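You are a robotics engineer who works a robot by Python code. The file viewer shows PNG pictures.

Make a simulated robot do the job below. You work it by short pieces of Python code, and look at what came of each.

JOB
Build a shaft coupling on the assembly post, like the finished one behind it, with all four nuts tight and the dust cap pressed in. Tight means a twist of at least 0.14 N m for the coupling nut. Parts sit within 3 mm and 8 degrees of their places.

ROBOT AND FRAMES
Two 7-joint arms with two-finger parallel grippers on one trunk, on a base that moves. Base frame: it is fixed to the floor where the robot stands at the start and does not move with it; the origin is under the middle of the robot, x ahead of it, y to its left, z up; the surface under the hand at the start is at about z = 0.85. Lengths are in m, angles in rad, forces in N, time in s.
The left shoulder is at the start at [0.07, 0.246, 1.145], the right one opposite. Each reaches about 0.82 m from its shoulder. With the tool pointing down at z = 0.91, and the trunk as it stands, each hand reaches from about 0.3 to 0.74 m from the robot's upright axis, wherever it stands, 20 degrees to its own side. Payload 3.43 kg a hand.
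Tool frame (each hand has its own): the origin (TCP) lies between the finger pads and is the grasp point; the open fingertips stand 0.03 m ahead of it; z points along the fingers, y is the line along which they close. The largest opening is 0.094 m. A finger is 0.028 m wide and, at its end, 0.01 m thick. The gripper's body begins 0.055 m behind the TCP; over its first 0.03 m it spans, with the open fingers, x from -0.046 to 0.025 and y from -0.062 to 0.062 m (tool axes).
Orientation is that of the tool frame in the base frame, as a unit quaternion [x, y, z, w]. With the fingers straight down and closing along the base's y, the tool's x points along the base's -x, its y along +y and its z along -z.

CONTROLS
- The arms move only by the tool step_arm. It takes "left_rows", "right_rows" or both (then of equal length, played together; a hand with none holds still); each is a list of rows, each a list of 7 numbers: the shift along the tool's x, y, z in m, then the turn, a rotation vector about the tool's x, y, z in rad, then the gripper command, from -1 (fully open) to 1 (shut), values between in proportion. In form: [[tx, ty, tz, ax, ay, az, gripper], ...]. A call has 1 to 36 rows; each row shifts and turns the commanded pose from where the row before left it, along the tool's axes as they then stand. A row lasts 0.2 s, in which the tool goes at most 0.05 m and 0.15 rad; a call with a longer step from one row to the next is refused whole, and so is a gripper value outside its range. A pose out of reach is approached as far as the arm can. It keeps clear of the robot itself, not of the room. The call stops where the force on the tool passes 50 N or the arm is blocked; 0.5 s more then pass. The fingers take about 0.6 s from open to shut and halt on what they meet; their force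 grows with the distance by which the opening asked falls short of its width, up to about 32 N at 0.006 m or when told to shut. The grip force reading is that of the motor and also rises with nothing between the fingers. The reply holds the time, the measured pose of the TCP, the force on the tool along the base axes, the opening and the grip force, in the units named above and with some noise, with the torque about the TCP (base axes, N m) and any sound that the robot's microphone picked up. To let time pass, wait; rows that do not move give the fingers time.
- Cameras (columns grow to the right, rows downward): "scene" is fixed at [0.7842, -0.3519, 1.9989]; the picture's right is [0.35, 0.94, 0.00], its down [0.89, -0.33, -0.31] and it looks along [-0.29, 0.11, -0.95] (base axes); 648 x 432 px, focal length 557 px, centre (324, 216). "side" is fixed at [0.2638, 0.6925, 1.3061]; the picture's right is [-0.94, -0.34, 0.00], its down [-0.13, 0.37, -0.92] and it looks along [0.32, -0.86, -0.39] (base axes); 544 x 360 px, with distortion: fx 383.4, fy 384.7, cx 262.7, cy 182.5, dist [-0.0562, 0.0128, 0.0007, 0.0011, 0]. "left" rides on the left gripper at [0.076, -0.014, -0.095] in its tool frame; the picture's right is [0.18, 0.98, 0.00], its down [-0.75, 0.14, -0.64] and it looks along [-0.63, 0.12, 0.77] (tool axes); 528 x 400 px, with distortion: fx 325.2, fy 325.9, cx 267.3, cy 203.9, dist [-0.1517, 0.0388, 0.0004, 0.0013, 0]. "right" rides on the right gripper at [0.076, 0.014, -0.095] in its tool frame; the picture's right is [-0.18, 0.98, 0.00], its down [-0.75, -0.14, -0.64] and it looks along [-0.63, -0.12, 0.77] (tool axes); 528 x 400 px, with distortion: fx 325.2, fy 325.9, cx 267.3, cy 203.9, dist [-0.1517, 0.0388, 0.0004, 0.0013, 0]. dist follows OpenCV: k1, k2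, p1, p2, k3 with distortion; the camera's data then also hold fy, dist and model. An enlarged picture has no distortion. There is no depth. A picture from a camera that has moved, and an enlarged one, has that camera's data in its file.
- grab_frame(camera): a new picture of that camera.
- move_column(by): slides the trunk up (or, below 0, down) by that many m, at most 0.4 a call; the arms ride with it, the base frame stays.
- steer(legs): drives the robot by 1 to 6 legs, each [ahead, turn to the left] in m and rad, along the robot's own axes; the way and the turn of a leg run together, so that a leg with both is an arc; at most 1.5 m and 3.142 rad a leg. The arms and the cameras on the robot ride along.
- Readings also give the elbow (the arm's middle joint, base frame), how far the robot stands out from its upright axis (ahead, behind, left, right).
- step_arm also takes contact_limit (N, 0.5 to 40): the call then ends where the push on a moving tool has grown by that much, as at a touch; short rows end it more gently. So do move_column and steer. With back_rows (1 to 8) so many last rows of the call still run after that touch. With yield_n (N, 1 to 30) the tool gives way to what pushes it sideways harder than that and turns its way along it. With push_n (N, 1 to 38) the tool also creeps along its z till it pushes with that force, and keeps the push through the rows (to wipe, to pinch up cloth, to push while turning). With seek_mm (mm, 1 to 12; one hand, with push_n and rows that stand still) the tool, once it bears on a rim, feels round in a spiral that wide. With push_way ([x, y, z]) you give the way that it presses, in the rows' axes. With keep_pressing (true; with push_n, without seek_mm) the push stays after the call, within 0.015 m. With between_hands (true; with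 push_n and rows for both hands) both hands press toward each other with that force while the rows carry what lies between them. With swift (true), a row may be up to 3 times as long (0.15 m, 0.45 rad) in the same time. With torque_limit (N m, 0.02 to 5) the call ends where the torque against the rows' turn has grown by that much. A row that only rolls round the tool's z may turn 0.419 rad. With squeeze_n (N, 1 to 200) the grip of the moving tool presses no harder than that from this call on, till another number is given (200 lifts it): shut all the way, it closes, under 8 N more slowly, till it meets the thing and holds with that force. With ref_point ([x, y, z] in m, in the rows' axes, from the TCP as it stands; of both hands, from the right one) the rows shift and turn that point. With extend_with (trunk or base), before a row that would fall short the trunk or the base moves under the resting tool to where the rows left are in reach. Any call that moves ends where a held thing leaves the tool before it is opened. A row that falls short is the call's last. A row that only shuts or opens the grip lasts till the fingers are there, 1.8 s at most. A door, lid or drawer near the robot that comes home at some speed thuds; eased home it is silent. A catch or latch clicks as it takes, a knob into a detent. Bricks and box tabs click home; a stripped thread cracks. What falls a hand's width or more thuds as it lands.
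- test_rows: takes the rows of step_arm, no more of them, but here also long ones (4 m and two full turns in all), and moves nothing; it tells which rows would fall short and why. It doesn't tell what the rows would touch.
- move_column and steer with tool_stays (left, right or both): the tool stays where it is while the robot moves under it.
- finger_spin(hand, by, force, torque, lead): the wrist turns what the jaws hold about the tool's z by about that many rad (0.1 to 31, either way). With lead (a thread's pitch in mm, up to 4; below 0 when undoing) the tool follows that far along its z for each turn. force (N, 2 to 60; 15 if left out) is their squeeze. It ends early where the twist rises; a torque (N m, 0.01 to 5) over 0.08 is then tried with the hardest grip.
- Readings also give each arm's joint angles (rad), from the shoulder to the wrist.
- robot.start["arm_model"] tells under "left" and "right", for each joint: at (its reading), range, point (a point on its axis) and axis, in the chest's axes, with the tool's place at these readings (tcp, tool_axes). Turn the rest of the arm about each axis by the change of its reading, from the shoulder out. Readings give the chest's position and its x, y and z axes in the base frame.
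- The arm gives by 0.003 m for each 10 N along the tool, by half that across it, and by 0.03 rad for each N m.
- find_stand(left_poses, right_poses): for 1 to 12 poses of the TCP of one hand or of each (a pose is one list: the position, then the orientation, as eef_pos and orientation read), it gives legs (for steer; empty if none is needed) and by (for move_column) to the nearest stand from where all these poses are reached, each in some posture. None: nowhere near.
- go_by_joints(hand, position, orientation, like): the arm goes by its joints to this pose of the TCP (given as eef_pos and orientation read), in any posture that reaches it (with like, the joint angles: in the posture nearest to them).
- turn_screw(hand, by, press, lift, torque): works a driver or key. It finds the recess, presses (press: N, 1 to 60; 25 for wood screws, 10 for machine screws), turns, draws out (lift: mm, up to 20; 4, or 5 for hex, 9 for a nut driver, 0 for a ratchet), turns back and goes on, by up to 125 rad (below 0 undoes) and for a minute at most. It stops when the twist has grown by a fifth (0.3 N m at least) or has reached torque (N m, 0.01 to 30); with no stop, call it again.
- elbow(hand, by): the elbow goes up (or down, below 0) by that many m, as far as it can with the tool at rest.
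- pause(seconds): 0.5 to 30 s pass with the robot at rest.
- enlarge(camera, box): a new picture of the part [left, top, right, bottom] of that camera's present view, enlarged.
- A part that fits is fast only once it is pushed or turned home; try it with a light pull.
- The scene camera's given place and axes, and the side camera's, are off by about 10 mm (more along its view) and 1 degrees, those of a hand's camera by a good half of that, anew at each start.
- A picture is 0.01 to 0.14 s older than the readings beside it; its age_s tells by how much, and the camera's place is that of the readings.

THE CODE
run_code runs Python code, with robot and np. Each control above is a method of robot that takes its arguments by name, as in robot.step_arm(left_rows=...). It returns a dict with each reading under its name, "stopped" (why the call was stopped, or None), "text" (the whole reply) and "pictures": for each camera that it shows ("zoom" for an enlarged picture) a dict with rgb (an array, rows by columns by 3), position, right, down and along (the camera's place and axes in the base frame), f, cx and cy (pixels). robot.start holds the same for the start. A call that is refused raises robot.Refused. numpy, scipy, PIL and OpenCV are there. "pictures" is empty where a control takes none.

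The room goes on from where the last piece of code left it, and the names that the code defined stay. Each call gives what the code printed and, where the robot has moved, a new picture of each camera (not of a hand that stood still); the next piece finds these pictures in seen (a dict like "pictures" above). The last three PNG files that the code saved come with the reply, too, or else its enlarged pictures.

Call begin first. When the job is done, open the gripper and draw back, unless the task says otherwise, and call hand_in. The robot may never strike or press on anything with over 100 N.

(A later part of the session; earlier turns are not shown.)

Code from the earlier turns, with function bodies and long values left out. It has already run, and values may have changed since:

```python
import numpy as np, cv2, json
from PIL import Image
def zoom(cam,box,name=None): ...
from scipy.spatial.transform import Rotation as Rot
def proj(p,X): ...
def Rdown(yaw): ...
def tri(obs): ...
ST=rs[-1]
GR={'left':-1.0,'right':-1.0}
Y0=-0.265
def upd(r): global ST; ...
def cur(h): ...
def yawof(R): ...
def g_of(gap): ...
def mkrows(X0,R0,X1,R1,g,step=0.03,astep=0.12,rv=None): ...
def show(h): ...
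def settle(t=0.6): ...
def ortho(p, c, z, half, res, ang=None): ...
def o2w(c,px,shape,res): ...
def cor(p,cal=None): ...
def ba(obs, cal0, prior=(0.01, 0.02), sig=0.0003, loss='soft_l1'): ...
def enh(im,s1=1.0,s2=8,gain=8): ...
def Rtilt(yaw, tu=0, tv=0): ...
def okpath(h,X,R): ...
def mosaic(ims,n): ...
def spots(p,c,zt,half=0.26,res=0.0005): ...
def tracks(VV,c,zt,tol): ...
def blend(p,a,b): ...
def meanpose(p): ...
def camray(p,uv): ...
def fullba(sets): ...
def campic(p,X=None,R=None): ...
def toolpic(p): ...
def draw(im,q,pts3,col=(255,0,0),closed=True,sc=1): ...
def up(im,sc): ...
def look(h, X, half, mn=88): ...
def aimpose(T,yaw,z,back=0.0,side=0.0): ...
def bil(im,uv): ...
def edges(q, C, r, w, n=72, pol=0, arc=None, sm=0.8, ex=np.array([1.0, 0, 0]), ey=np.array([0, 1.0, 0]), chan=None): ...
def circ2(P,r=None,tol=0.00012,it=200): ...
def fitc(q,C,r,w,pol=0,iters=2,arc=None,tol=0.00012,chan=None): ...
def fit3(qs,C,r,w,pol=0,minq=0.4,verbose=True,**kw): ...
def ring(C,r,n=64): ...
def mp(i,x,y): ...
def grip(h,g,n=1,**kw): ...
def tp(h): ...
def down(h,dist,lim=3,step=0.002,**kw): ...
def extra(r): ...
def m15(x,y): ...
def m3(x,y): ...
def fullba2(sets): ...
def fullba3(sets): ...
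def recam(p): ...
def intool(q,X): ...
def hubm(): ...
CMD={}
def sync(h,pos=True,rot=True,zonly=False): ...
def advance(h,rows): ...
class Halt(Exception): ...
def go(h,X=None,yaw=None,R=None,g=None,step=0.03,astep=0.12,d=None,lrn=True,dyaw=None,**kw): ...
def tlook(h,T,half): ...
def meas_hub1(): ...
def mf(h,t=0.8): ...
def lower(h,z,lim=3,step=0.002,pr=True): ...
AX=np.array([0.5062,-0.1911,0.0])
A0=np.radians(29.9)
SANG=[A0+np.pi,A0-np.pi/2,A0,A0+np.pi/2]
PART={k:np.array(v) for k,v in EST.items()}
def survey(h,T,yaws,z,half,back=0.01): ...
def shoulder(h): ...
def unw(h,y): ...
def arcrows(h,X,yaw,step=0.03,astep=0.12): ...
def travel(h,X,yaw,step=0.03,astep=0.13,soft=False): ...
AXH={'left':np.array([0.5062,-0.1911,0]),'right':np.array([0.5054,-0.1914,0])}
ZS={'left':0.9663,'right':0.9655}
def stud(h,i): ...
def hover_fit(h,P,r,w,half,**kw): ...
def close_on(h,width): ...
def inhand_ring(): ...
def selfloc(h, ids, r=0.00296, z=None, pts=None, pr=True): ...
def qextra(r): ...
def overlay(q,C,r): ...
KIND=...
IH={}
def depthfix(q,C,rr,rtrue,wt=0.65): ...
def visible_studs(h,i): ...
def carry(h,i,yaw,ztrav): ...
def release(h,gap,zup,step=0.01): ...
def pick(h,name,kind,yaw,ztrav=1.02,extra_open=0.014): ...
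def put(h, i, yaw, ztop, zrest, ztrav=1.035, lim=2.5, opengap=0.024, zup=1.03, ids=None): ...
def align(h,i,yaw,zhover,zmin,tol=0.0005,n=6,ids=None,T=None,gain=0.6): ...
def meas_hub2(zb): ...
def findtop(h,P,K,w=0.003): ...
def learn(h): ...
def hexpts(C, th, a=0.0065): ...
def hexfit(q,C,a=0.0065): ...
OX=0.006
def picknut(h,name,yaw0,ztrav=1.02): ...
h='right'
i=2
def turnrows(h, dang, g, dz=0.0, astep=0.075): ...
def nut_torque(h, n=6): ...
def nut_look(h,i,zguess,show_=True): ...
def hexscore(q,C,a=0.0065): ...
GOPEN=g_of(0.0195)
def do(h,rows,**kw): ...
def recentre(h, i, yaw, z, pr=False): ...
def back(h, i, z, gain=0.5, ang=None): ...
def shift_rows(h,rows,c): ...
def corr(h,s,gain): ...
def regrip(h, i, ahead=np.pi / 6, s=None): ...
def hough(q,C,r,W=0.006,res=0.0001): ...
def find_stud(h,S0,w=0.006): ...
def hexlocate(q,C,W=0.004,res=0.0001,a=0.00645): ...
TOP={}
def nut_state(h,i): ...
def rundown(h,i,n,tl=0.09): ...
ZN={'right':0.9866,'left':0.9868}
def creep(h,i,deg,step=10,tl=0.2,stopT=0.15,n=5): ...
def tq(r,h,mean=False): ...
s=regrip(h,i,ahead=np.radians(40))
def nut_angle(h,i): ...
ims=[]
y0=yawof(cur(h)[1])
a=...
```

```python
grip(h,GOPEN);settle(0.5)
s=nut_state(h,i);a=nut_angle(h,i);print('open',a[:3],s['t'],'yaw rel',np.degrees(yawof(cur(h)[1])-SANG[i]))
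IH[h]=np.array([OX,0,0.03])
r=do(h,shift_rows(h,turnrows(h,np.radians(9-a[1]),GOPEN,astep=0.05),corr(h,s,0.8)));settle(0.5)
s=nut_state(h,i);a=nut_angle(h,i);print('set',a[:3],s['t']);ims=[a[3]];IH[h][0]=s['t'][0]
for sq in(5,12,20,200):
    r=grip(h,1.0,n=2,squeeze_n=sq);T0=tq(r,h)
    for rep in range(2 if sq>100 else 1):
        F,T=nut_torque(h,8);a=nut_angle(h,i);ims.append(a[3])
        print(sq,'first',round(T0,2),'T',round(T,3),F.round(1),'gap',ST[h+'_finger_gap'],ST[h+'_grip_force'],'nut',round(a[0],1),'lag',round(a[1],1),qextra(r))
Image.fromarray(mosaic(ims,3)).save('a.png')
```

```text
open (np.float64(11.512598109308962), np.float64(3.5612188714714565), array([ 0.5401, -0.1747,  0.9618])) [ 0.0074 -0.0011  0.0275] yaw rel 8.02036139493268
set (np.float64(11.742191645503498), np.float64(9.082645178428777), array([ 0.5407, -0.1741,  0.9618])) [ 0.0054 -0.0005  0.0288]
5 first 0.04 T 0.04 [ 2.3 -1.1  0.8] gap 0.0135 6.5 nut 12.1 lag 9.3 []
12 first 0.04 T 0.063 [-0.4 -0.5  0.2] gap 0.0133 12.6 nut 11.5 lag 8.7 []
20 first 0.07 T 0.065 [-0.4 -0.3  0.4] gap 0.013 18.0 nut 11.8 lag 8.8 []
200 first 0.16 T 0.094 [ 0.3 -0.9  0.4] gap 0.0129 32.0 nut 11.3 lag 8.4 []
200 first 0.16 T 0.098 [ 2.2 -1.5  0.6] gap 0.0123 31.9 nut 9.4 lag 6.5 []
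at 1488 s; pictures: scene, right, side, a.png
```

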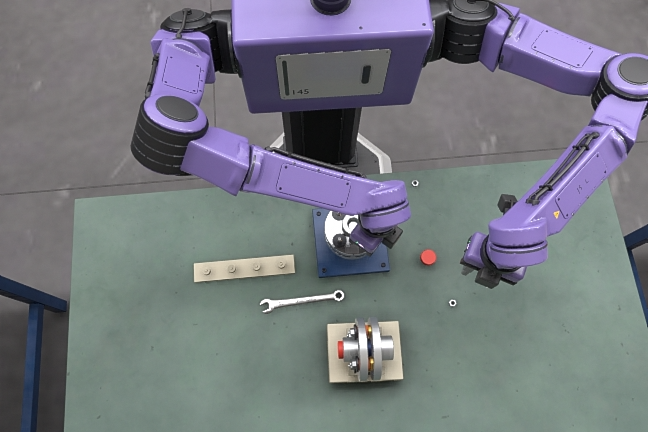

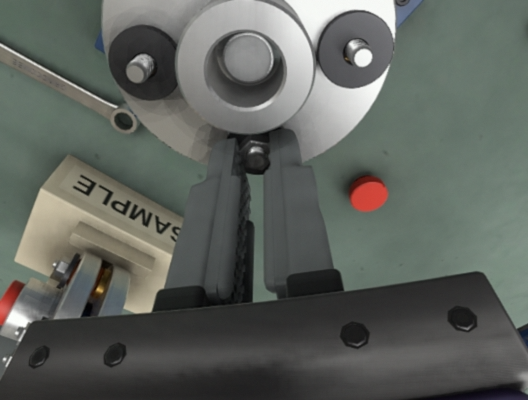

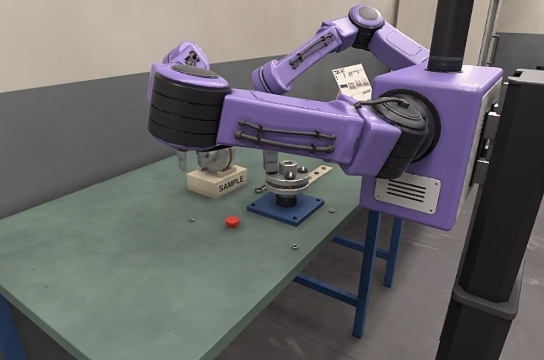

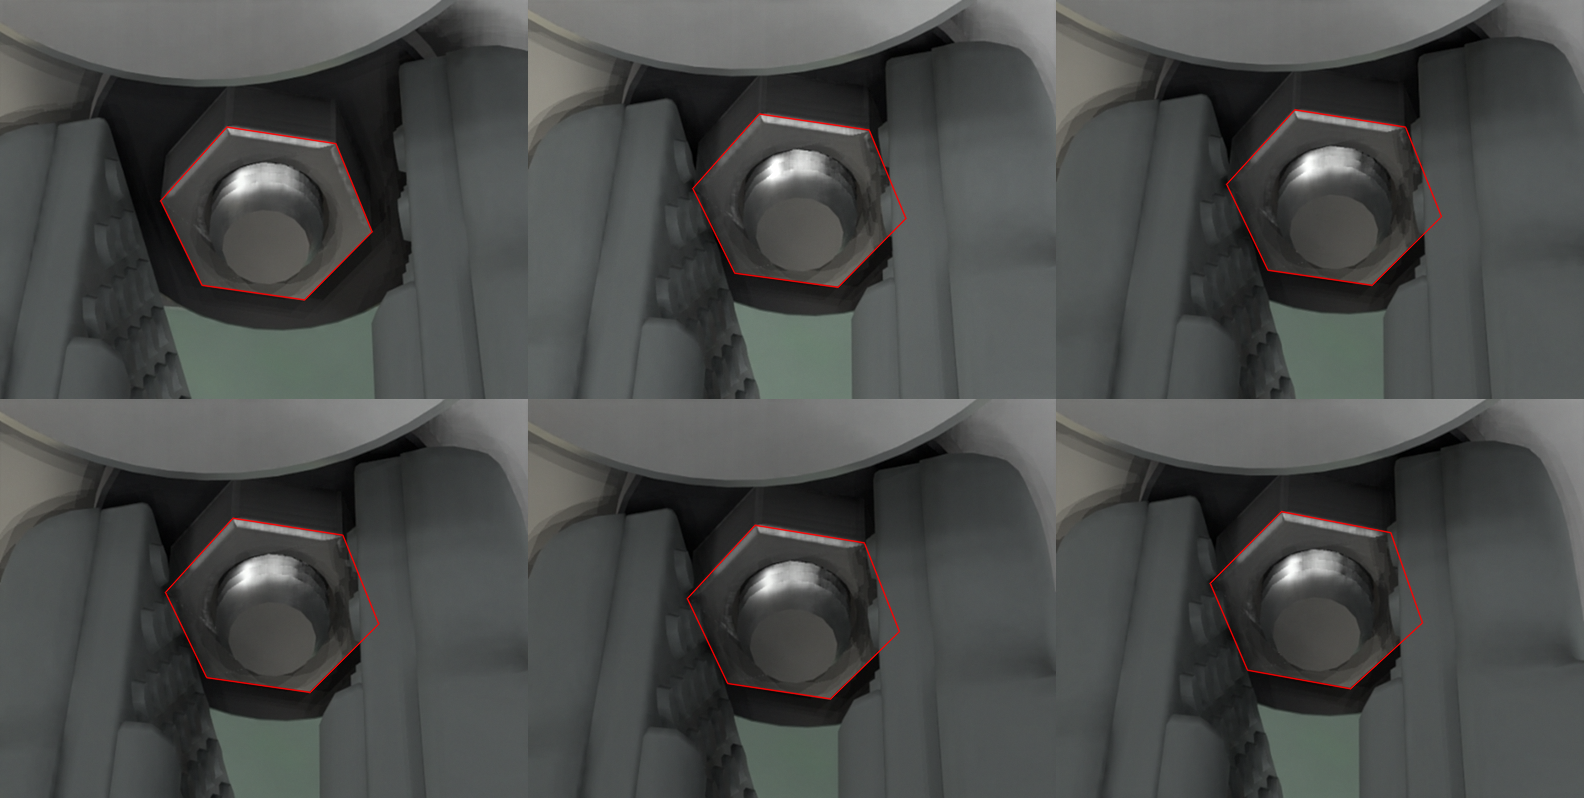

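```python
t0=ST['time_s']
for k in range(8):
    settle(6);F,T=nut_torque(h,10);a=nut_angle(h,i)
    print(round(ST['time_s']-t0),'T',round(T,3),F.round(1),'gap',ST[h+'_finger_gap'],ST[h+'_grip_force'],'nut',round(a[0],1),'lag',round(a[1],1),'yaw',round(np.degrees(yawof(cur(h)[1])),2))
```

```text
11 T 0.079 [ 1.9 -1.6  0.7] gap 0.0122 32.1 nut 5.6 lag 2.8 yaw 32.77
22 T 0.06 [ 1.4 -1.4  0.3] gap 0.0122 32.0 nut 4.8 lag 2.1 yaw 32.77
33 T 0.057 [ 1.1 -1.2  0.1] gap 0.0122 31.6 nut 4.9 lag 2.1 yaw 32.77
44 T 0.064 [ 1.  -0.9  0.2] gap 0.0122 31.9 nut 4.6 lag 1.9 yaw 32.77
56 T 0.052 [ 1.  -0.9  0.2] gap 0.0122 32.0 nut 4.5 lag 1.7 yaw 32.77
67 T 0.058 [ 1.  -1.1  0.2] gap 0.0122 32.0 nut 4.5 lag 1.7 yaw 32.77
78 T 0.059 [ 0.7 -0.9  0.2] gap 0.0122 32.1 nut 4.8 lag 2.0 yaw 32.77
89 T 0.055 [ 0.8 -1.   0.1] gap 0.0122 31.8 nut 4.7 lag 2.0 yaw 32.77
at 1577 s; pictures: scene, side, 2669_zoom.png, 2682_zoom.png, 2695_zoom.png
```

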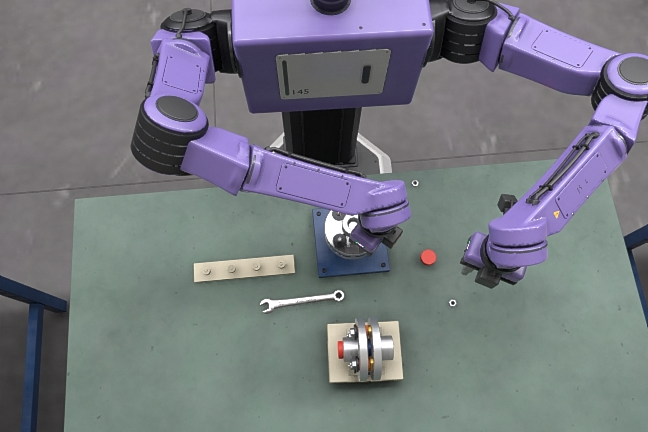

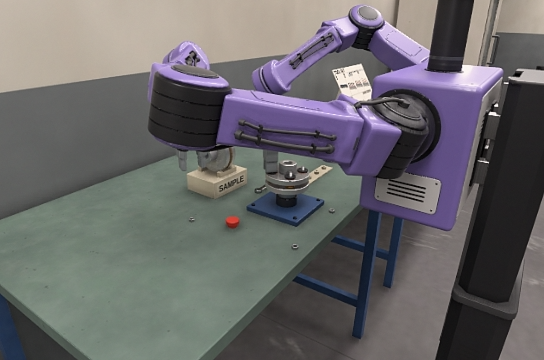

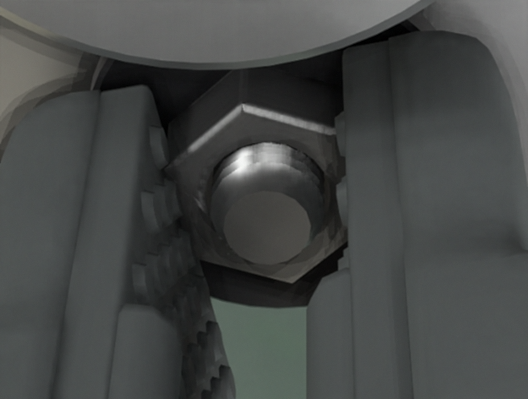

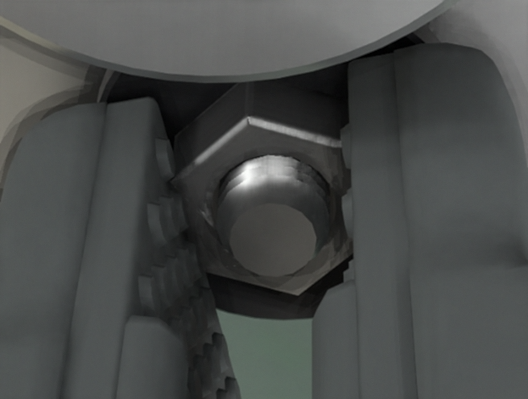

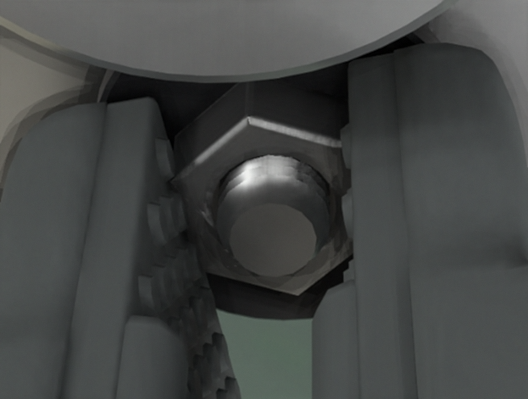

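```python
grip(h,GOPEN);t0=ST['time_s']
for k in range(5):
    F,T=nut_torque(h,10);a=nut_angle(h,i)
    print(round(ST['time_s']-t0),'T',round(T,3),F.round(1),'nut',round(a[0],1),'lag',round(a[1],1),a[2]);settle(10)
Image.fromarray(a[3]).save('a.png');zoom('side',[255,160,300,190],'b.png');
```

```text
5 T -0.001 [-0.1  0.   0. ] nut 4.3 lag 1.5 [ 0.5392 -0.1748  0.9618]
20 T -0.002 [-0.  -0.2  0. ] nut 4.3 lag 1.5 [ 0.5392 -0.1748  0.9618]
35 T -0.001 [ 0.   0.  -0.1] nut 4.3 lag 1.5 [ 0.5392 -0.1748  0.9618]
50 T -0.003 [0.  0.1 0.1] nut 4.3 lag 1.5 [ 0.5392 -0.1748  0.9618]
66 T -0.005 [ 0.  -0.  -0.1] nut 4.3 lag 1.5 [ 0.5392 -0.1749  0.9618]
at 1653 s; pictures: scene, right, side, a.png, b.png
```

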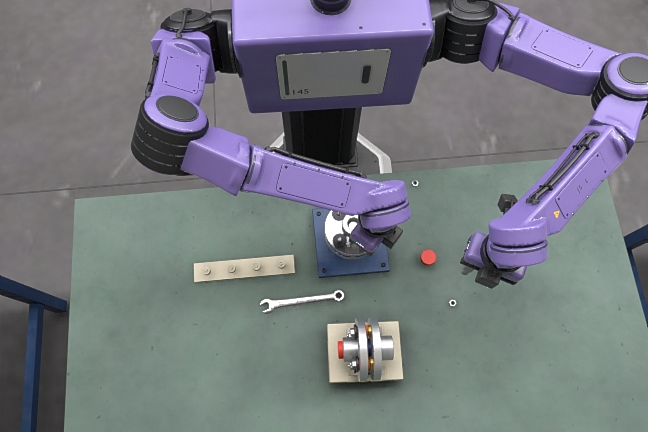

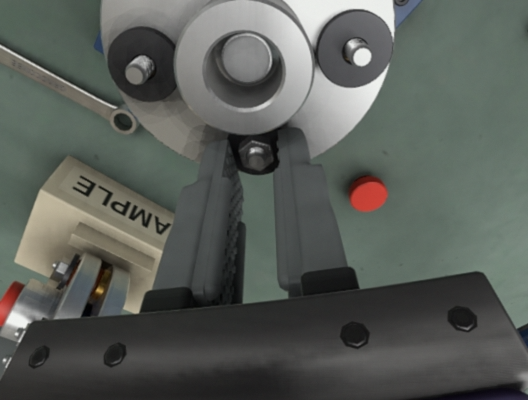

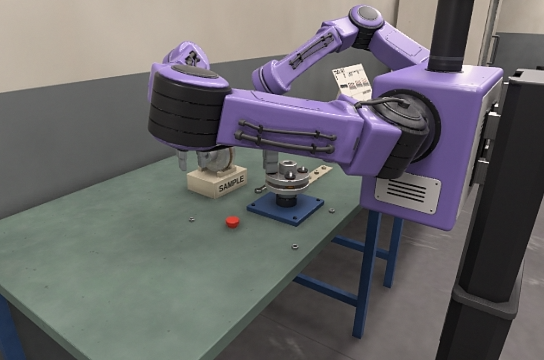

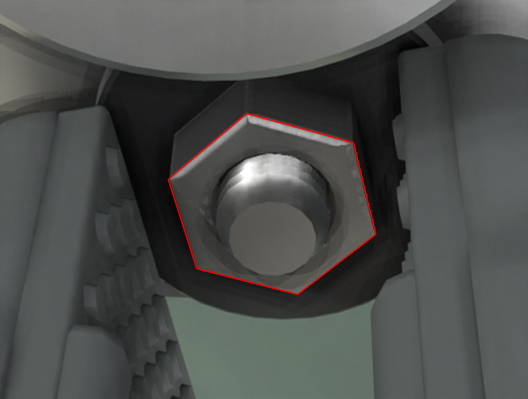

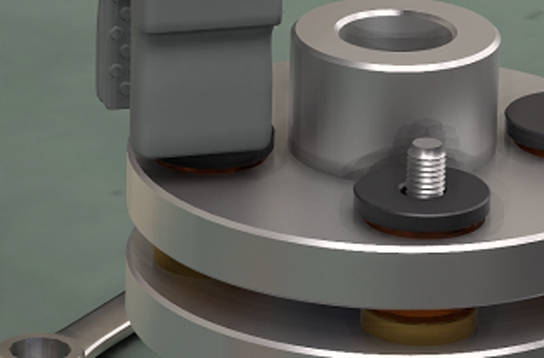

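```python
s=nut_state(h,i);C=s['C'].copy();print(C,s['t'])
go(h,d=[0,0,0.012],lrn=False);GR[h]=g_of(0.038)
yw=SANG[i]+0.08
go(h,[C[0],C[1],0.996],yw,lrn=False);settle(1.0)
q=look(h,[C[0],C[1],0.956],0.02);W_,rr,ql,_=fitc(q,[C[0],C[1],0.956],0.01385,0.0015,pol=1);print(W_,rr,ql,intool(q,W_));ims=[overlay(q,W_,rr)]
st,X,F=lower(h,0.9803,lim=2,step=0.001)
q=look(h,[C[0],C[1],0.956],0.02);W_,rr,ql,_=fitc(q,W_,0.01385,0.001,pol=1);t=intool(q,W_);print(t,rr,ql);ims.append(overlay(q,W_,rr))
Image.fromarray(mosaic(ims,2)).save('a.png');zoom('side',[255,160,300,190],'b.png');
```

```text
[ 0.5393 -0.1748  0.9657] [0.006  0.0001 0.0275]
[ 0.5399 -0.1743  0.956 ] 0.013829722842530274 0.8194444444444444 [-0.0005  0.001   0.0408]
lower right free  [] X [ 0.5403 -0.1742  0.9801] dCMD [ 1.   0.6 -0.2] F [ 0.19 -0.03  0.21] T [-0.02, 0.01, -0.02] gap 0.0384
[0.0003 0.0013 0.0241] 0.013645844288198414 0.8194444444444444
at 1660 s; pictures: scene, right, side, a.png, b.png
```

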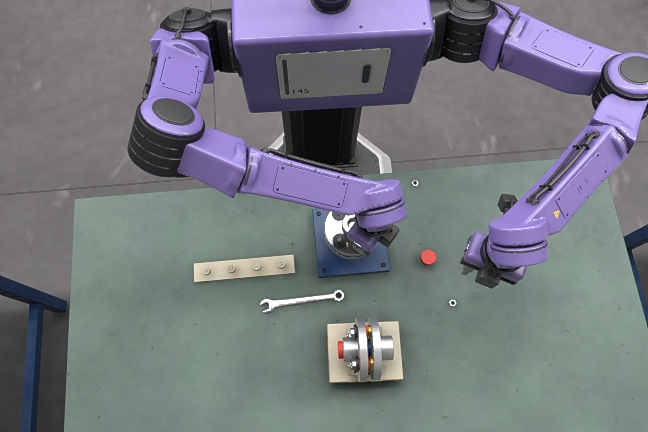

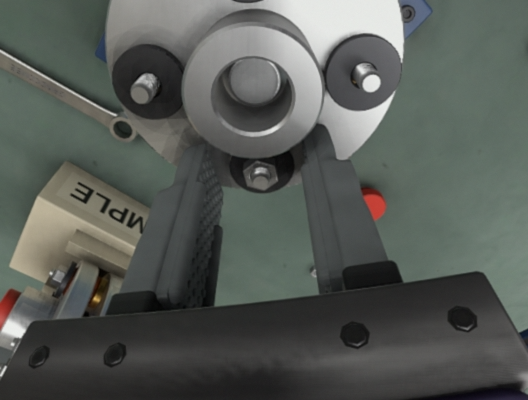

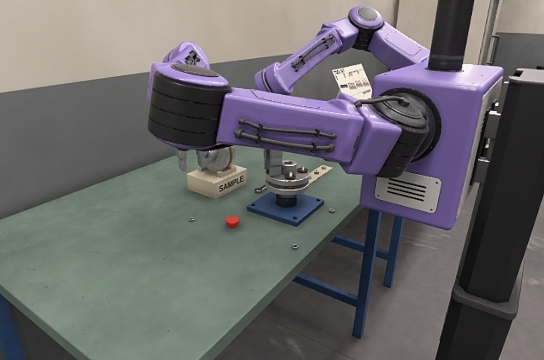

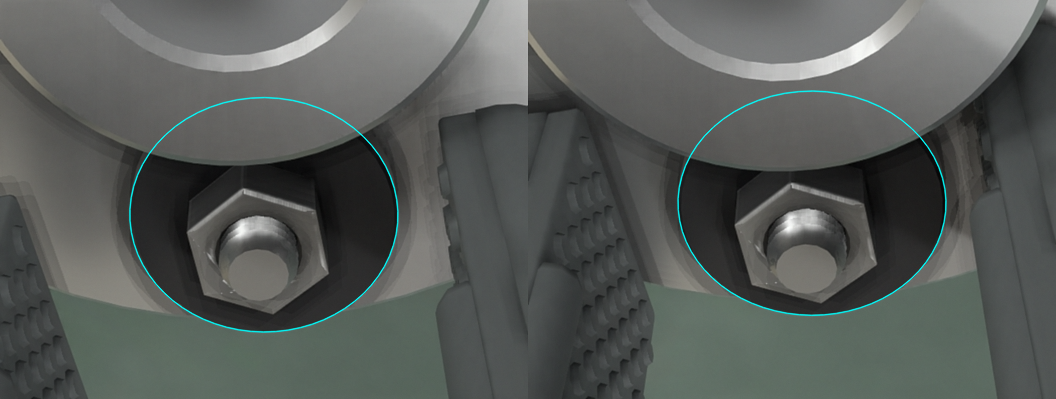

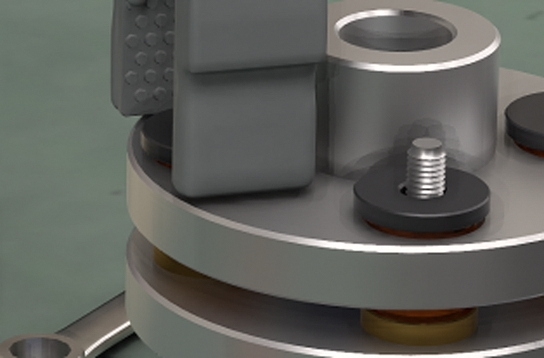

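```python
R0=CMD[h][1];do(h,[[0,0.001,-0.002,0,0,0,GR[h]],[0]*6+[GR[h]],[0,0,0.002,0,0,0,GR[h]]]);settle(0.5)
IH[h]=np.array([0,0,0.03])
grip(h,g_of(0.031),squeeze_n=5);grip(h,1.0,squeeze_n=5);grip(h,1.0,n=2,squeeze_n=14);print(nut_torque(h,5),ST[h+'_finger_gap'])
ims=[tlook(h,[0,0,0.024],0.018)['rgb']];y0=yawof(cur(h)[1])
for k in range(4):
    r=do(h,turnrows(h,np.radians(2.5),1.0,astep=0.025),torque_limit=0.15);T0=tq(r,h);F,T=nut_torque(h,4)
    print(round(np.degrees(y0-yawof(cur(h)[1])),1),'first',round(T0,2),'T',round(T,3),F.round(1),ST[h+'_finger_gap'],qextra(r))
    if r['stopped']: sync(h);break
ims.append(tlook(h,[0,0,0.024],0.018)['rgb'])
grip(h,g_of(0.036));go(h,[None,None,1.0],step=0.007,lrn=False);settle(0.5)
a=nut_angle(h,i);print(a[:3])
Image.fromarray(mosaic(ims,2)).save('a.png')
```

```text
(array([ 2.232, -1.326,  0.788]), np.float64(0.026000000000000002)) 0.0268
2.2 first 0.13 T 0.025 [0.7 1.1 0.5] 0.0268 []
4.6 first 0.1 T 0.025 [-0.3 -0.   0.4] 0.0269 []
7.2 first 0.1 T 0.042 [0.3 0.1 0.4] 0.0269 []
9.8 first 0.12 T 0.06 [ 0.  -0.2  0.2] 0.0269 []
(np.float64(4.169157227356693), np.float64(9.662598288325599), array([ 0.541 , -0.1739,  0.9618]))
at 1680 s; pictures: scene, right, side, a.png
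```

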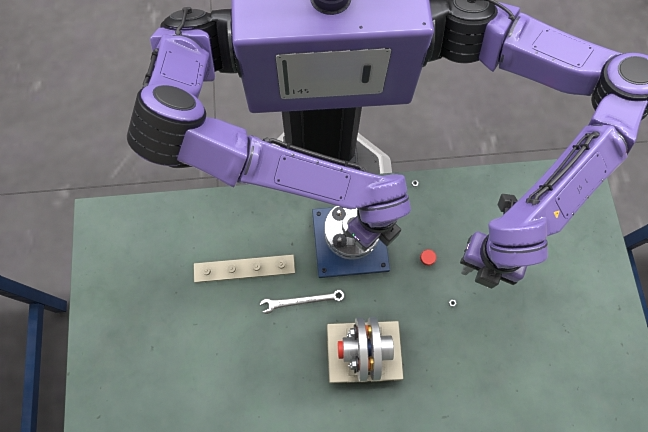

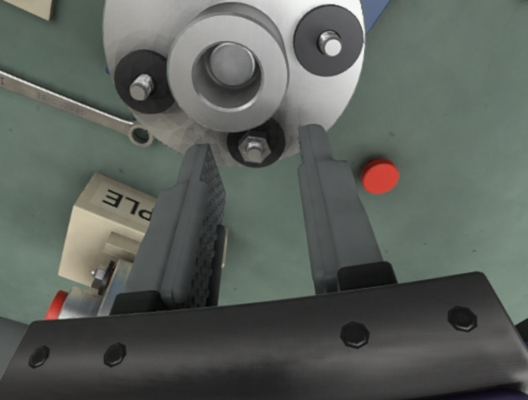

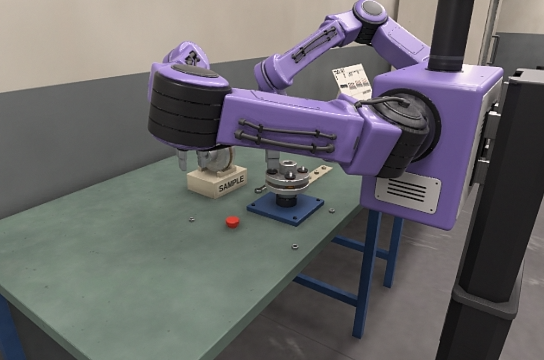

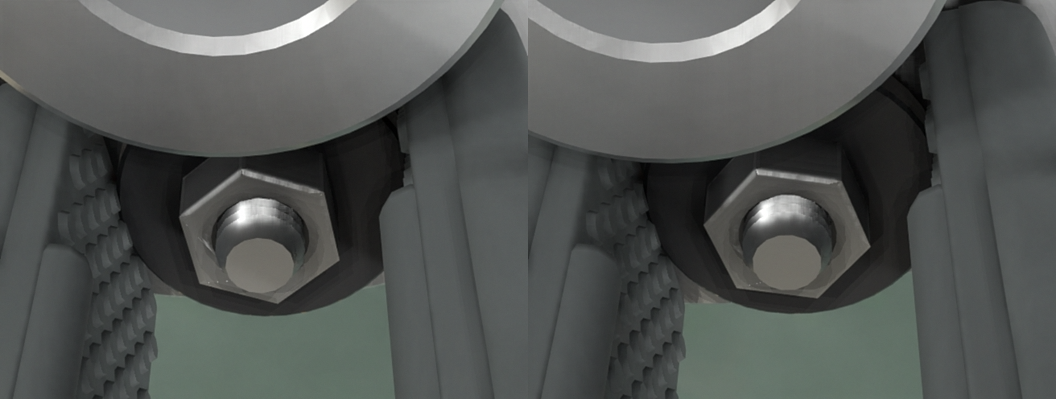

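```python
q=look(h,[0.5402,-0.1742,0.956],0.02);W_,rr,ql,_=fitc(q,[0.5402,-0.1742,0.9555],0.01385,0.0015,pol=1);print(W_,rr,ql)
go(h,[W_[0],W_[1],0.994],SANG[i]+0.1,lrn=False);settle(1.0)
q=look(h,W_,0.02);W_,rr,ql,_=fitc(q,W_,0.01385,0.0015,pol=1);t=intool(q,W_);print(t)
go(h,d=q['TR'].apply([t[0]*0.7,t[1]*0.7,0.004]),lrn=False)
st,X,F=lower(h,0.9803,lim=2,step=0.001)
grip(h,g_of(0.031),squeeze_n=5);grip(h,1.0,squeeze_n=5);grip(h,1.0,n=2,squeeze_n=14);grip(h,1.0,n=2,squeeze_n=28);print(nut_torque(h,5),ST[h+'_finger_gap'],ST[h+'_grip_force'])
y0=yawof(cur(h)[1])
for k in range(4):
    r=do(h,turnrows(h,np.radians(3),1.0,astep=0.03),torque_limit=0.25);T0=tq(r,h);F,T=nut_torque(h,4)
    print(round(np.degrees(y0-yawof(cur(h)[1])),1),'first',round(T0,2),'T',round(T,3),F.round(1),ST[h+'_finger_gap'],qextra(r))
    if r['stopped']: sync(h);break
grip(h,g_of(0.036));go(h,[None,None,1.0],step=0.007,lrn=False);settle(0.5)
a=nut_angle(h,i);print(a[:3]);Image.fromarray(a[3]).save('a.png')
go(h,[None,None,1.03]);zoom('side',[255,155,320,200],'b.png');
```

```text
[ 0.541  -0.1733  0.9555] 0.013836866891989659 0.8333333333333334
[ 0.0028 -0.0001  0.0382]
lower right free  [] X [ 0.5404 -0.174   0.98  ] dCMD [ 1.   0.5 -0.3] F [-0.24  0.09  0.54] T [0.02, 0.01, -0.01] gap 0.0359
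(array([-0.478, -0.172,  0.324]), np.float64(0.003999999999999998)) 0.0266 24.6
1.7 first -0.08 T -0.012 [-0.5  0.8  0.3] 0.0266 ['stopped in row 2 (right hand): the torque grew by the amount asked; the commanded pose is now the measured one']
(np.float64(3.496232568663353), np.float64(-0.514140884334511), array([ 0.5398, -0.1742,  0.9618]))
at 1697 s; pictures: scene, right, side, a.png, b.png
```

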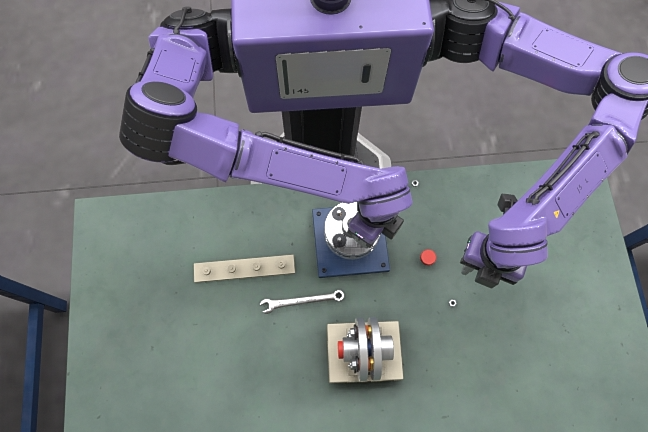

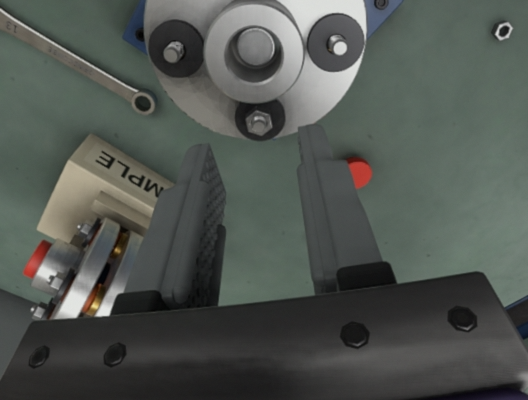

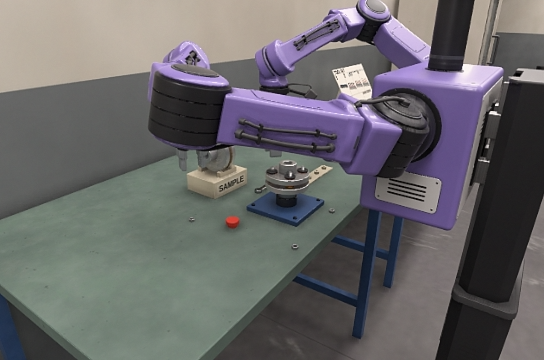

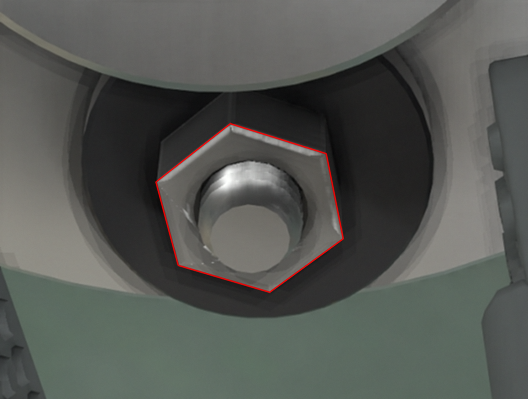

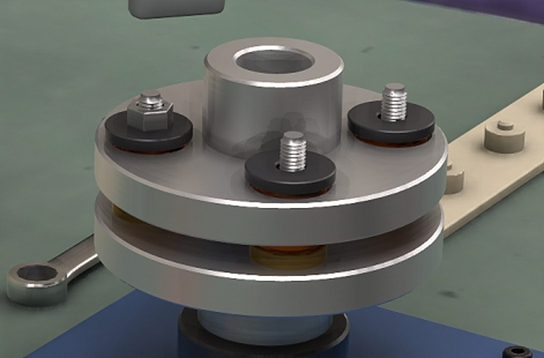

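```python
GR[h]=-1.0
def stack_survey(h,yaws,z=1.03):
    SV=[[] for i in range(4)];AV=[]
    for y in yaws:
        travel(h,aimpose(AXH[h],y,z,0.015),y);settle(0.8);AV.append(look(h,[*AX[:2],0.955],0.06))
        for j in range(4): SV[j].append(look(h,stud(h,j)-[0,0,0.005],0.017))
    return SV,AV
def circ_multi(qs,C,r,w,pol=0,hough_first=True,tolr=0.00015,minq=0.6):
    obs=[]
    for q in qs:
        best=None
        for c0 in (hough(q,C,r,0.004) if hough_first else [C]):
            c,rr,ql,_=fitc(q,c0,r,w,pol=pol,iters=1,tol=0.00008);sc=ql-abs(rr-r)/0.0004
            if best is None or sc>best[0]: best=(sc,c,rr,ql)
            if sc>0.8: break
        obs.append(proj(q,best[1]) if best[3]>minq and abs(best[2]-r)<tolr else None)
    return obs
def tri_ok(qs,obs): return tri([(q,o) for q,o in zip(qs,obs) if o is not None])
SV,AV=stack_survey(h,[Y0,Y0+0.9,Y0+1.8,Y0+2.6,Y0+3.3])
SP=[]
for j in range(4):
    o1=circ_multi(SV[j],stud(h,j),0.00296,0.00035);X,e=tri_ok(SV[j],o1);SP.append(X)
    o2=circ_multi(SV[j],[X[0],X[1],0.9562],0.01385,0.001,pol=1,hough_first=False,tolr=0.0003,minq=0.5)
    both=[(q,a,b) for q,a,b in zip(SV[j],o1,o2) if a is not None and b is not None]
    Xs=tri([(q,a) for q,a,b in both])[0];Xw=tri([(q,b) for q,a,b in both])[0]
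    print(j,X,len(e),'washer-stud',((Xw-Xs)*1000).round(2),len(both))
    if j==2:
        both=[(q,a,proj(q,hexlocate(q,[X[0],X[1],X[2]-0.004],0.002)[0])) for q,a in zip(SV[j],o1) if a is not None]
        print(' nut-stud',((tri([(q,b) for q,a,b in both])[0]-tri([(q,a) for q,a,b in both])[0])*1000).round(2))
SP=np.array(SP);print(SP.mean(0),np.degrees(np.arctan2(*(SP-SP.mean(0))[:,1::-1].T)))
Image.fromarray(mosaic([p['rgb'] for p in AV],3)).save('a.png')
```

```text
0 [ 0.4705 -0.2084  0.9661] 5 washer-stud [  0.63   0.22 -10.3 ] 3
1 [ 0.522  -0.227   0.9663] 5 washer-stud [  0.14   0.28 -10.37] 5
2 [ 0.5406 -0.1755  0.9663] 5 washer-stud [  0.23   0.6  -10.64] 4
 nut-stud [ 0.04 -0.   -4.2 ]
3 [ 0.4891 -0.1569  0.9662] 5 washer-stud [  0.53   0.36 -10.26] 3
[ 0.5056 -0.1919  0.9662] [-154.8032  -64.7952   25.1627  115.1799]
at 1711 s; pictures: scene, right, side, a.png
```

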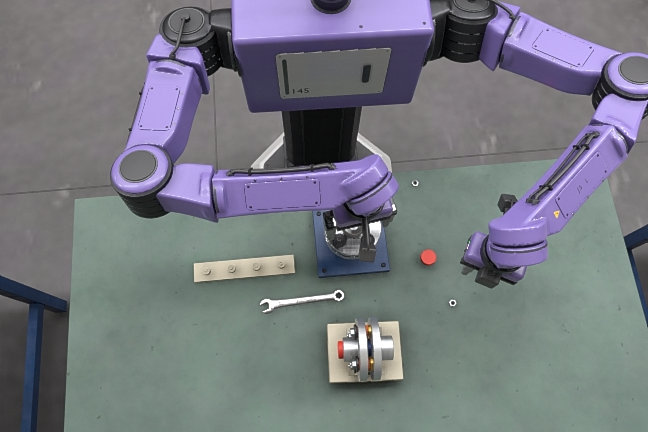

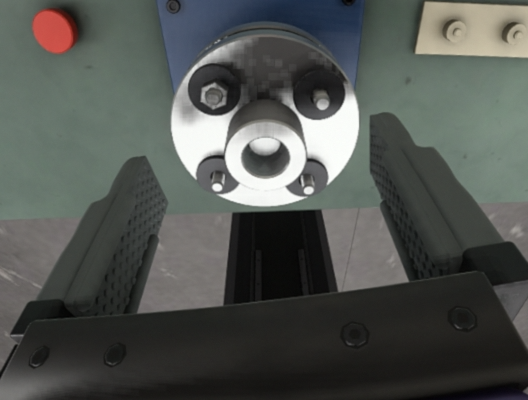

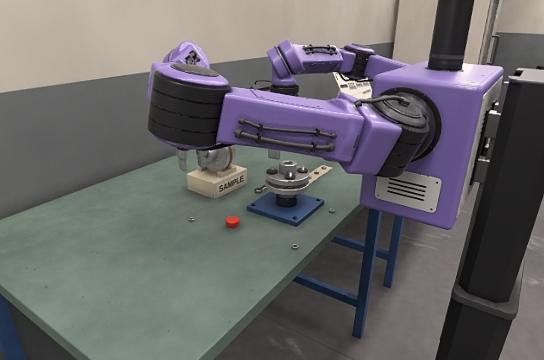

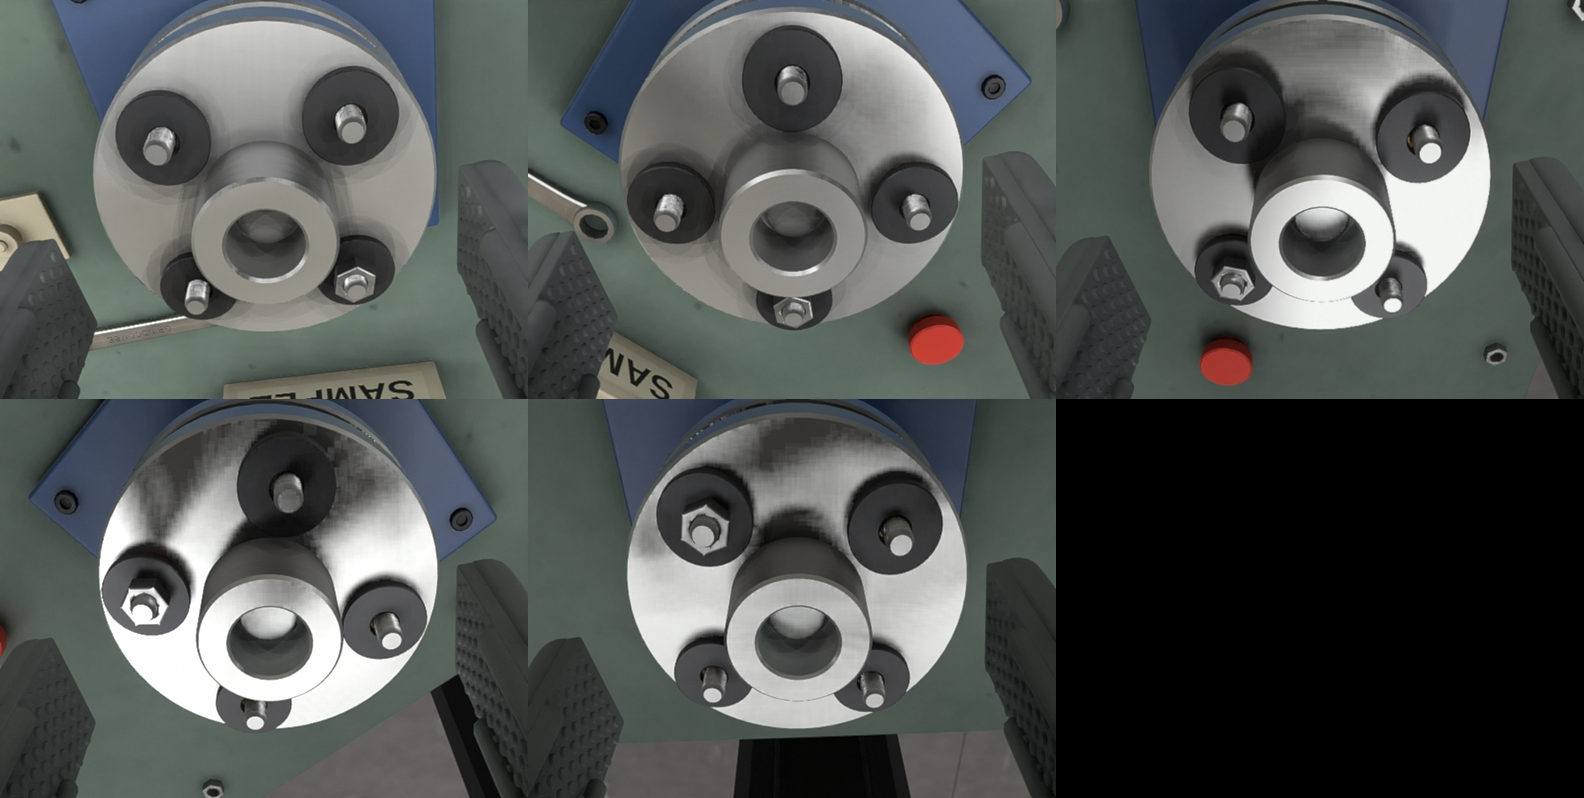

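```python
SANG=[a+np.radians(25.17)-A0 for a in SANG];A1=np.radians(25.17)
AXH['right']=np.array([0.5055,-0.1917,0]);ZS['right']=0.9659
def goto_nut(h,i,yawrel=0.3):
    GR[h]=GOPEN;IH[h]=np.array([OX,0,0.03]);yw=SANG[i]+yawrel
    tg=stud(h,i)-Rdown(yw).apply([OX,0,0])
    if CMD[h][0][2]<1.018: go(h,[None,None,1.02],lrn=False)
    travel(h,[tg[0],tg[1],1.02],yw);go(h,[tg[0],tg[1],1.001]);settle(1.0)
    for k in range(3):
        s=nut_state(h,i)
        if not s['ok']: Image.fromarray(s['im']).save('a.png');raise Halt('nut not seen')
        c=corr(h,s,0.8);c[2]=-0.002
        if abs(s['t'][1])<0.0007 and abs(s['t'][0]-OX)<0.001: break
        go(h,d=c,lrn=False);settle(0.7)
    st,X,F=lower(h,ZN[h],lim=2,step=0.001)
    if st: raise Halt('touch beside the nut')
def tighten(h,i,deg,step=8,tl=0.42,n=4,stopT=0.45):
    y0=yawof(cur(h)[1]);done=0;out=[]
    while done<deg-0.1:
        d=min(step,deg-done);done+=d
        r=do(h,turnrows(h,np.radians(d),1.0,astep=0.03),torque_limit=tl)
        T0=tq(r,h);F,T=nut_torque(h,n);a=nut_angle(h,i)
        print('   hand',round(np.degrees((y0-yawof(cur(h)[1])+np.pi)%(2*np.pi)-np.pi),1),'nut',round(a[0],1),'lag',round(a[1],1),F.round(1),'first',round(T0,2),'rest',round(T,3),ST[h+'_finger_gap'],[x[:70] for x in qextra(r)])
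        out.append((T0,T,a[1]))
        if r['stopped']: sync(h);break
        if T0>stopT or a[1]>14: break
    return out,r
i=2;TOP[2]=-0.0042
goto_nut(h,i,0.1)
s=regrip(h,i,ahead=np.radians(31));print('yaw rel',np.degrees(yawof(cur(h)[1])-SANG[i]),s['t'],np.degrees(s['flat']),s['src'])
grip(h,1.0,squeeze_n=12);grip(h,1.0,n=3,squeeze_n=200)
room=np.degrees((yawof(cur(h)[1])-(SANG[i]-np.pi/6)+np.pi)%(2*np.pi)-np.pi);print(room)
out,r=tighten(h,i,min(room,60))
```

```text
lower right free  [] X [ 0.5455 -0.1718  0.9865] dCMD [-0.   0.  -0.1] F [-0.04  0.22  0.22] T [0.01, 0.03, -0.01] gap 0.0189
yaw rel 8.65605484302307 [ 0.0062 -0.0005  0.028 ] 4.0 stud
38.65557911635322
   hand 7.7 nut 0.0 lag 4.0 [-0.6 -3.2  0.8] first 0.21 rest 0.119 0.0122 []
   hand 16.1 nut 56.6 lag 8.9 [ 1.5 -3.3  1.2] first 0.19 rest 0.125 0.0127 []
   hand 24.0 nut 53.2 lag 13.3 [ 2.2 -1.3  0.7] first 0.16 rest 0.085 0.0131 []
   hand 31.9 nut 52.0 lag 20.1 [-0.9 -2.4  0.5] first 0.21 rest 0.121 0.0136 []
at 1741 s; pictures: scene, right, side, 2929_zoom.png, 2936_zoom.png, 2943_zoom.png
```

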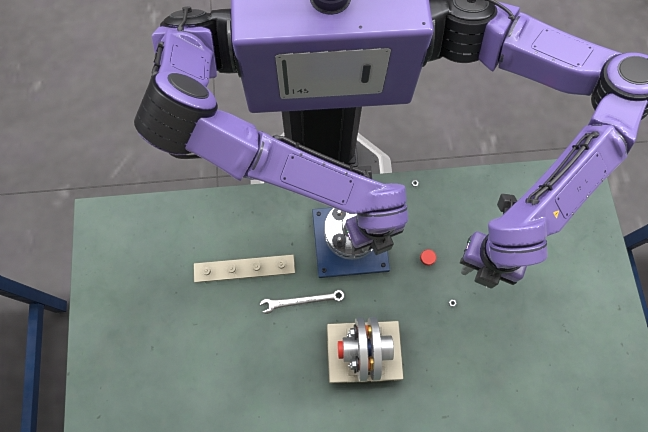

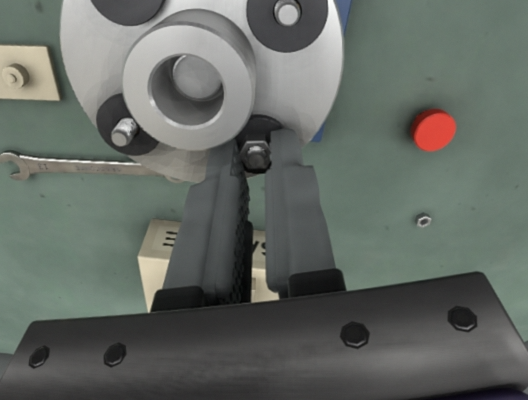

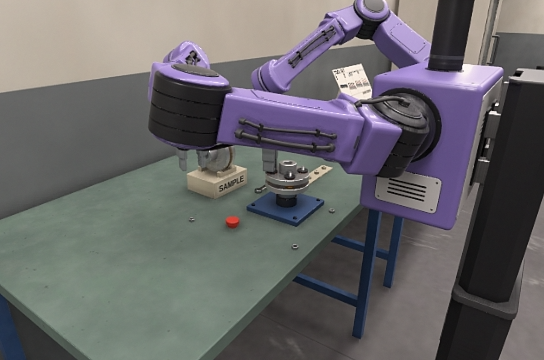

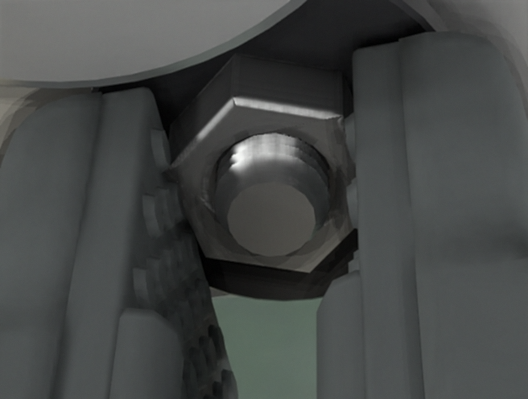

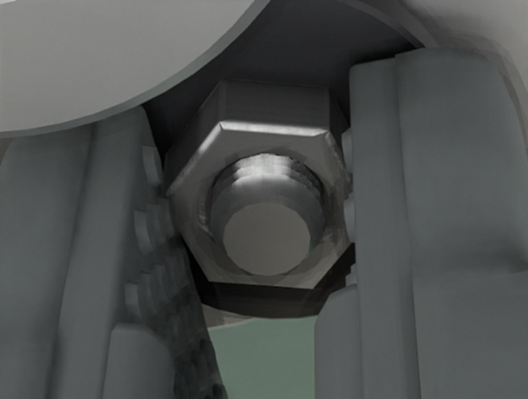

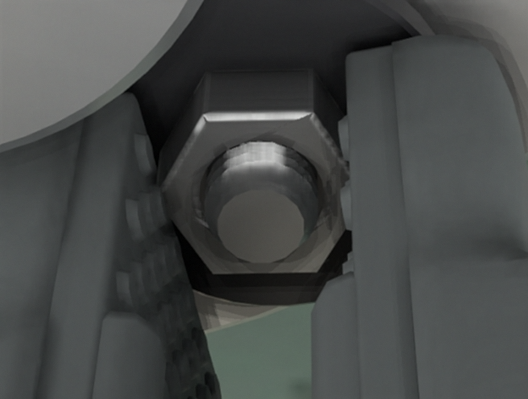

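```python
grip(h,GOPEN);settle(0.5);a=nut_angle(h,i);print(a[:3])
go(h,[None,None,1.025],step=0.01,lrn=False);sync(h)
GR[h]=g_of(0.05)
def scan_nut(h,name,yaw,z=1.02):
    P=PART[name];K=dict(KIND['nut'],half=0.018)
    X=aimpose(P,yaw,z,-0.01)
    travel(h,X,yaw);settle(0.8)
    q,C,rr,ql=findtop(h,P,K,w=0.0035);th,sc=hexfit(q,C);print(name,C,round(rr*1000,2),round(ql,2),'flat',np.degrees(th).round(1),round(sc,2))
    im=overlay(q,C,rr);draw(im,q,hexpts(C,th));return C,th,im
C1,th1,im1=scan_nut(h,'n1',Y0+1.6)
d=AXH[h][:2]-C1[:2];print(np.linalg.norm(d),np.degrees(np.arctan2(d[1],d[0])))
Image.fromarray(im1).save('a.png')
zoom('side',[255,95,345,175],'b.png');zoom('scene',[270,130,390,250],'c.png');
```

```text
(np.float64(51.80148100260814), np.float64(19.87419237352597), array([ 0.5393, -0.1759,  0.962 ]))
n1 [ 0.3864 -0.2071  0.8558] 4.42 0.81 flat 37.5 1.53
0.1200867611146606 7.363911070588959
at 1747 s; pictures: scene, right, side, a.png, b.png, c.png
```

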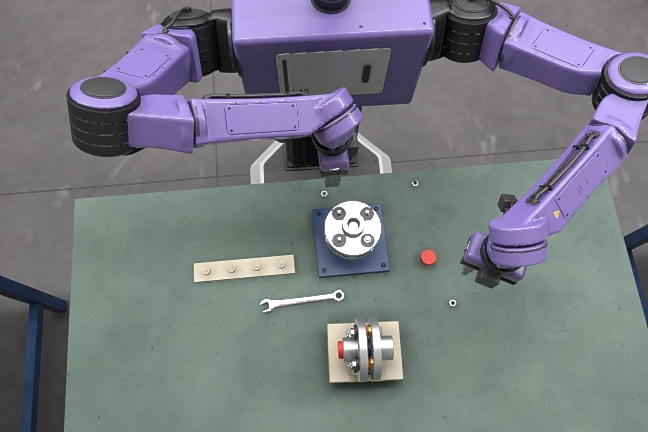

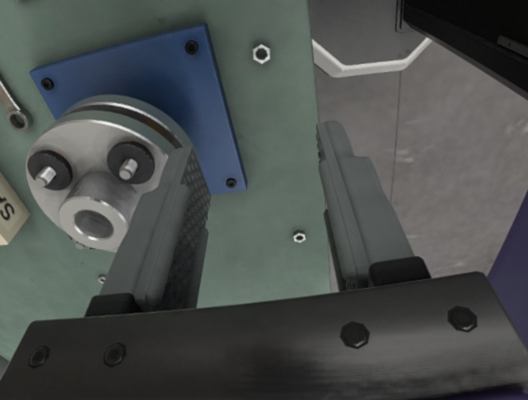

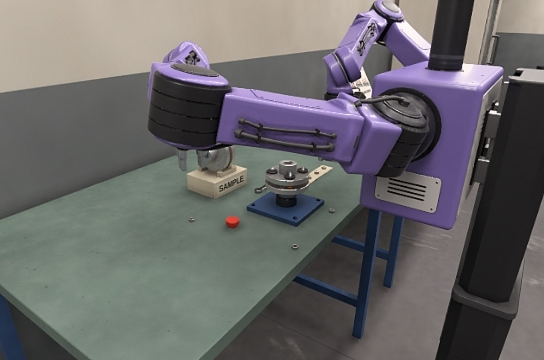

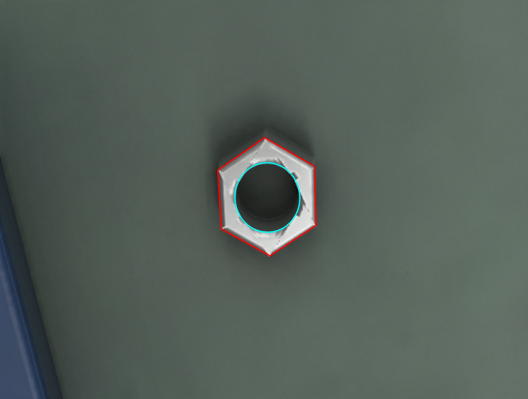

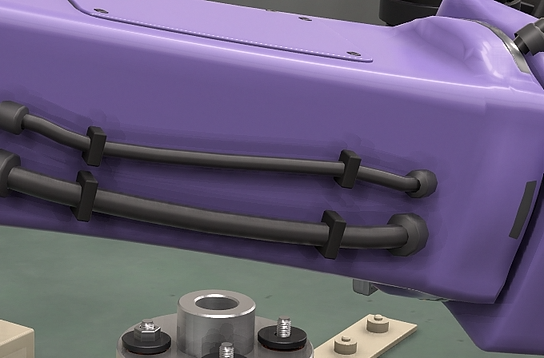

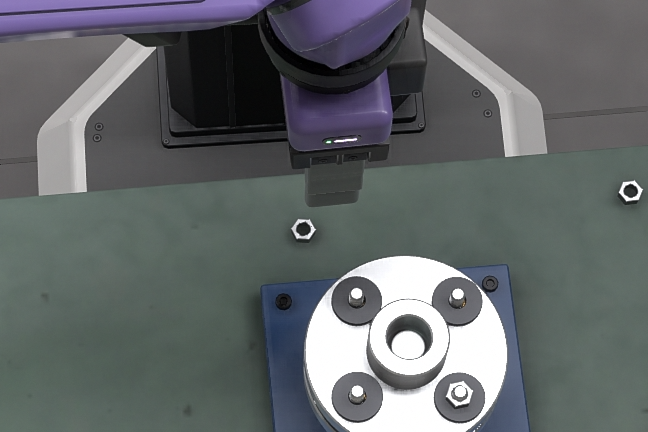

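```python
PART['n1']=C1;yw=np.radians(7.5)
travel(h,[C1[0]+0.004,C1[1],1.02],yw)
t=robot.test_rows(right_rows=mkrows(*CMD[h],np.array([C1[0],C1[1],0.881]),Rdown(yw),GR[h]))['text'];print(t)
show(h)
if t.startswith('every'):
    st,X,F=lower(h,0.93,lim=3,step=0.004)
    if not st: picknut(h,'n1',yw,ztrav=0.93)
```

```text
every row is in reach
right X [ 0.39   -0.2052  1.0189] yaw 0.132 zax [-0.0024  0.0059 -1.    ] F [0.5, 0.2, 0.5] T [0.02, 0.02, 0.0] gap 0.0504 gf 0.1 q [2.52, 0.328, 1.134, 2.325, -0.529, -1.182, 1.487] chestz 1.1477
lower right free  [] X [ 0.3901 -0.2067  0.9293] dCMD [-0.3 -0.3 -0.7] F [ 0.08  0.17 -0.34] T [0.05, 0.0, 0.01] gap 0.0504
hover [ 0.3873 -0.2073  0.8558] 4.32 1.0 flat 36.5 2.06
off mm [-0.9133  1.6966 39.0581]
lower right STOP  [] X [ 0.394  -0.2049  0.8795] dCMD [0.3 0.5 0. ] F [ 0.12 -0.04  0.56] T [0.03, 0.01, 0.01] gap 0.0253
F [-0.01 -0.15 -0.13]
before close [ 6.8127 -1.1444 24.4817] 4.306 1.0 flat 30.0
closed 0.0128 8.0 []
in hand [ 6.5501 -0.0599 24.6319] 4.382 0.78 0.0128
IH [ 6.5501 -0.0599 30.4319]
at 1771 s; pictures: scene, right, side, a.png
```

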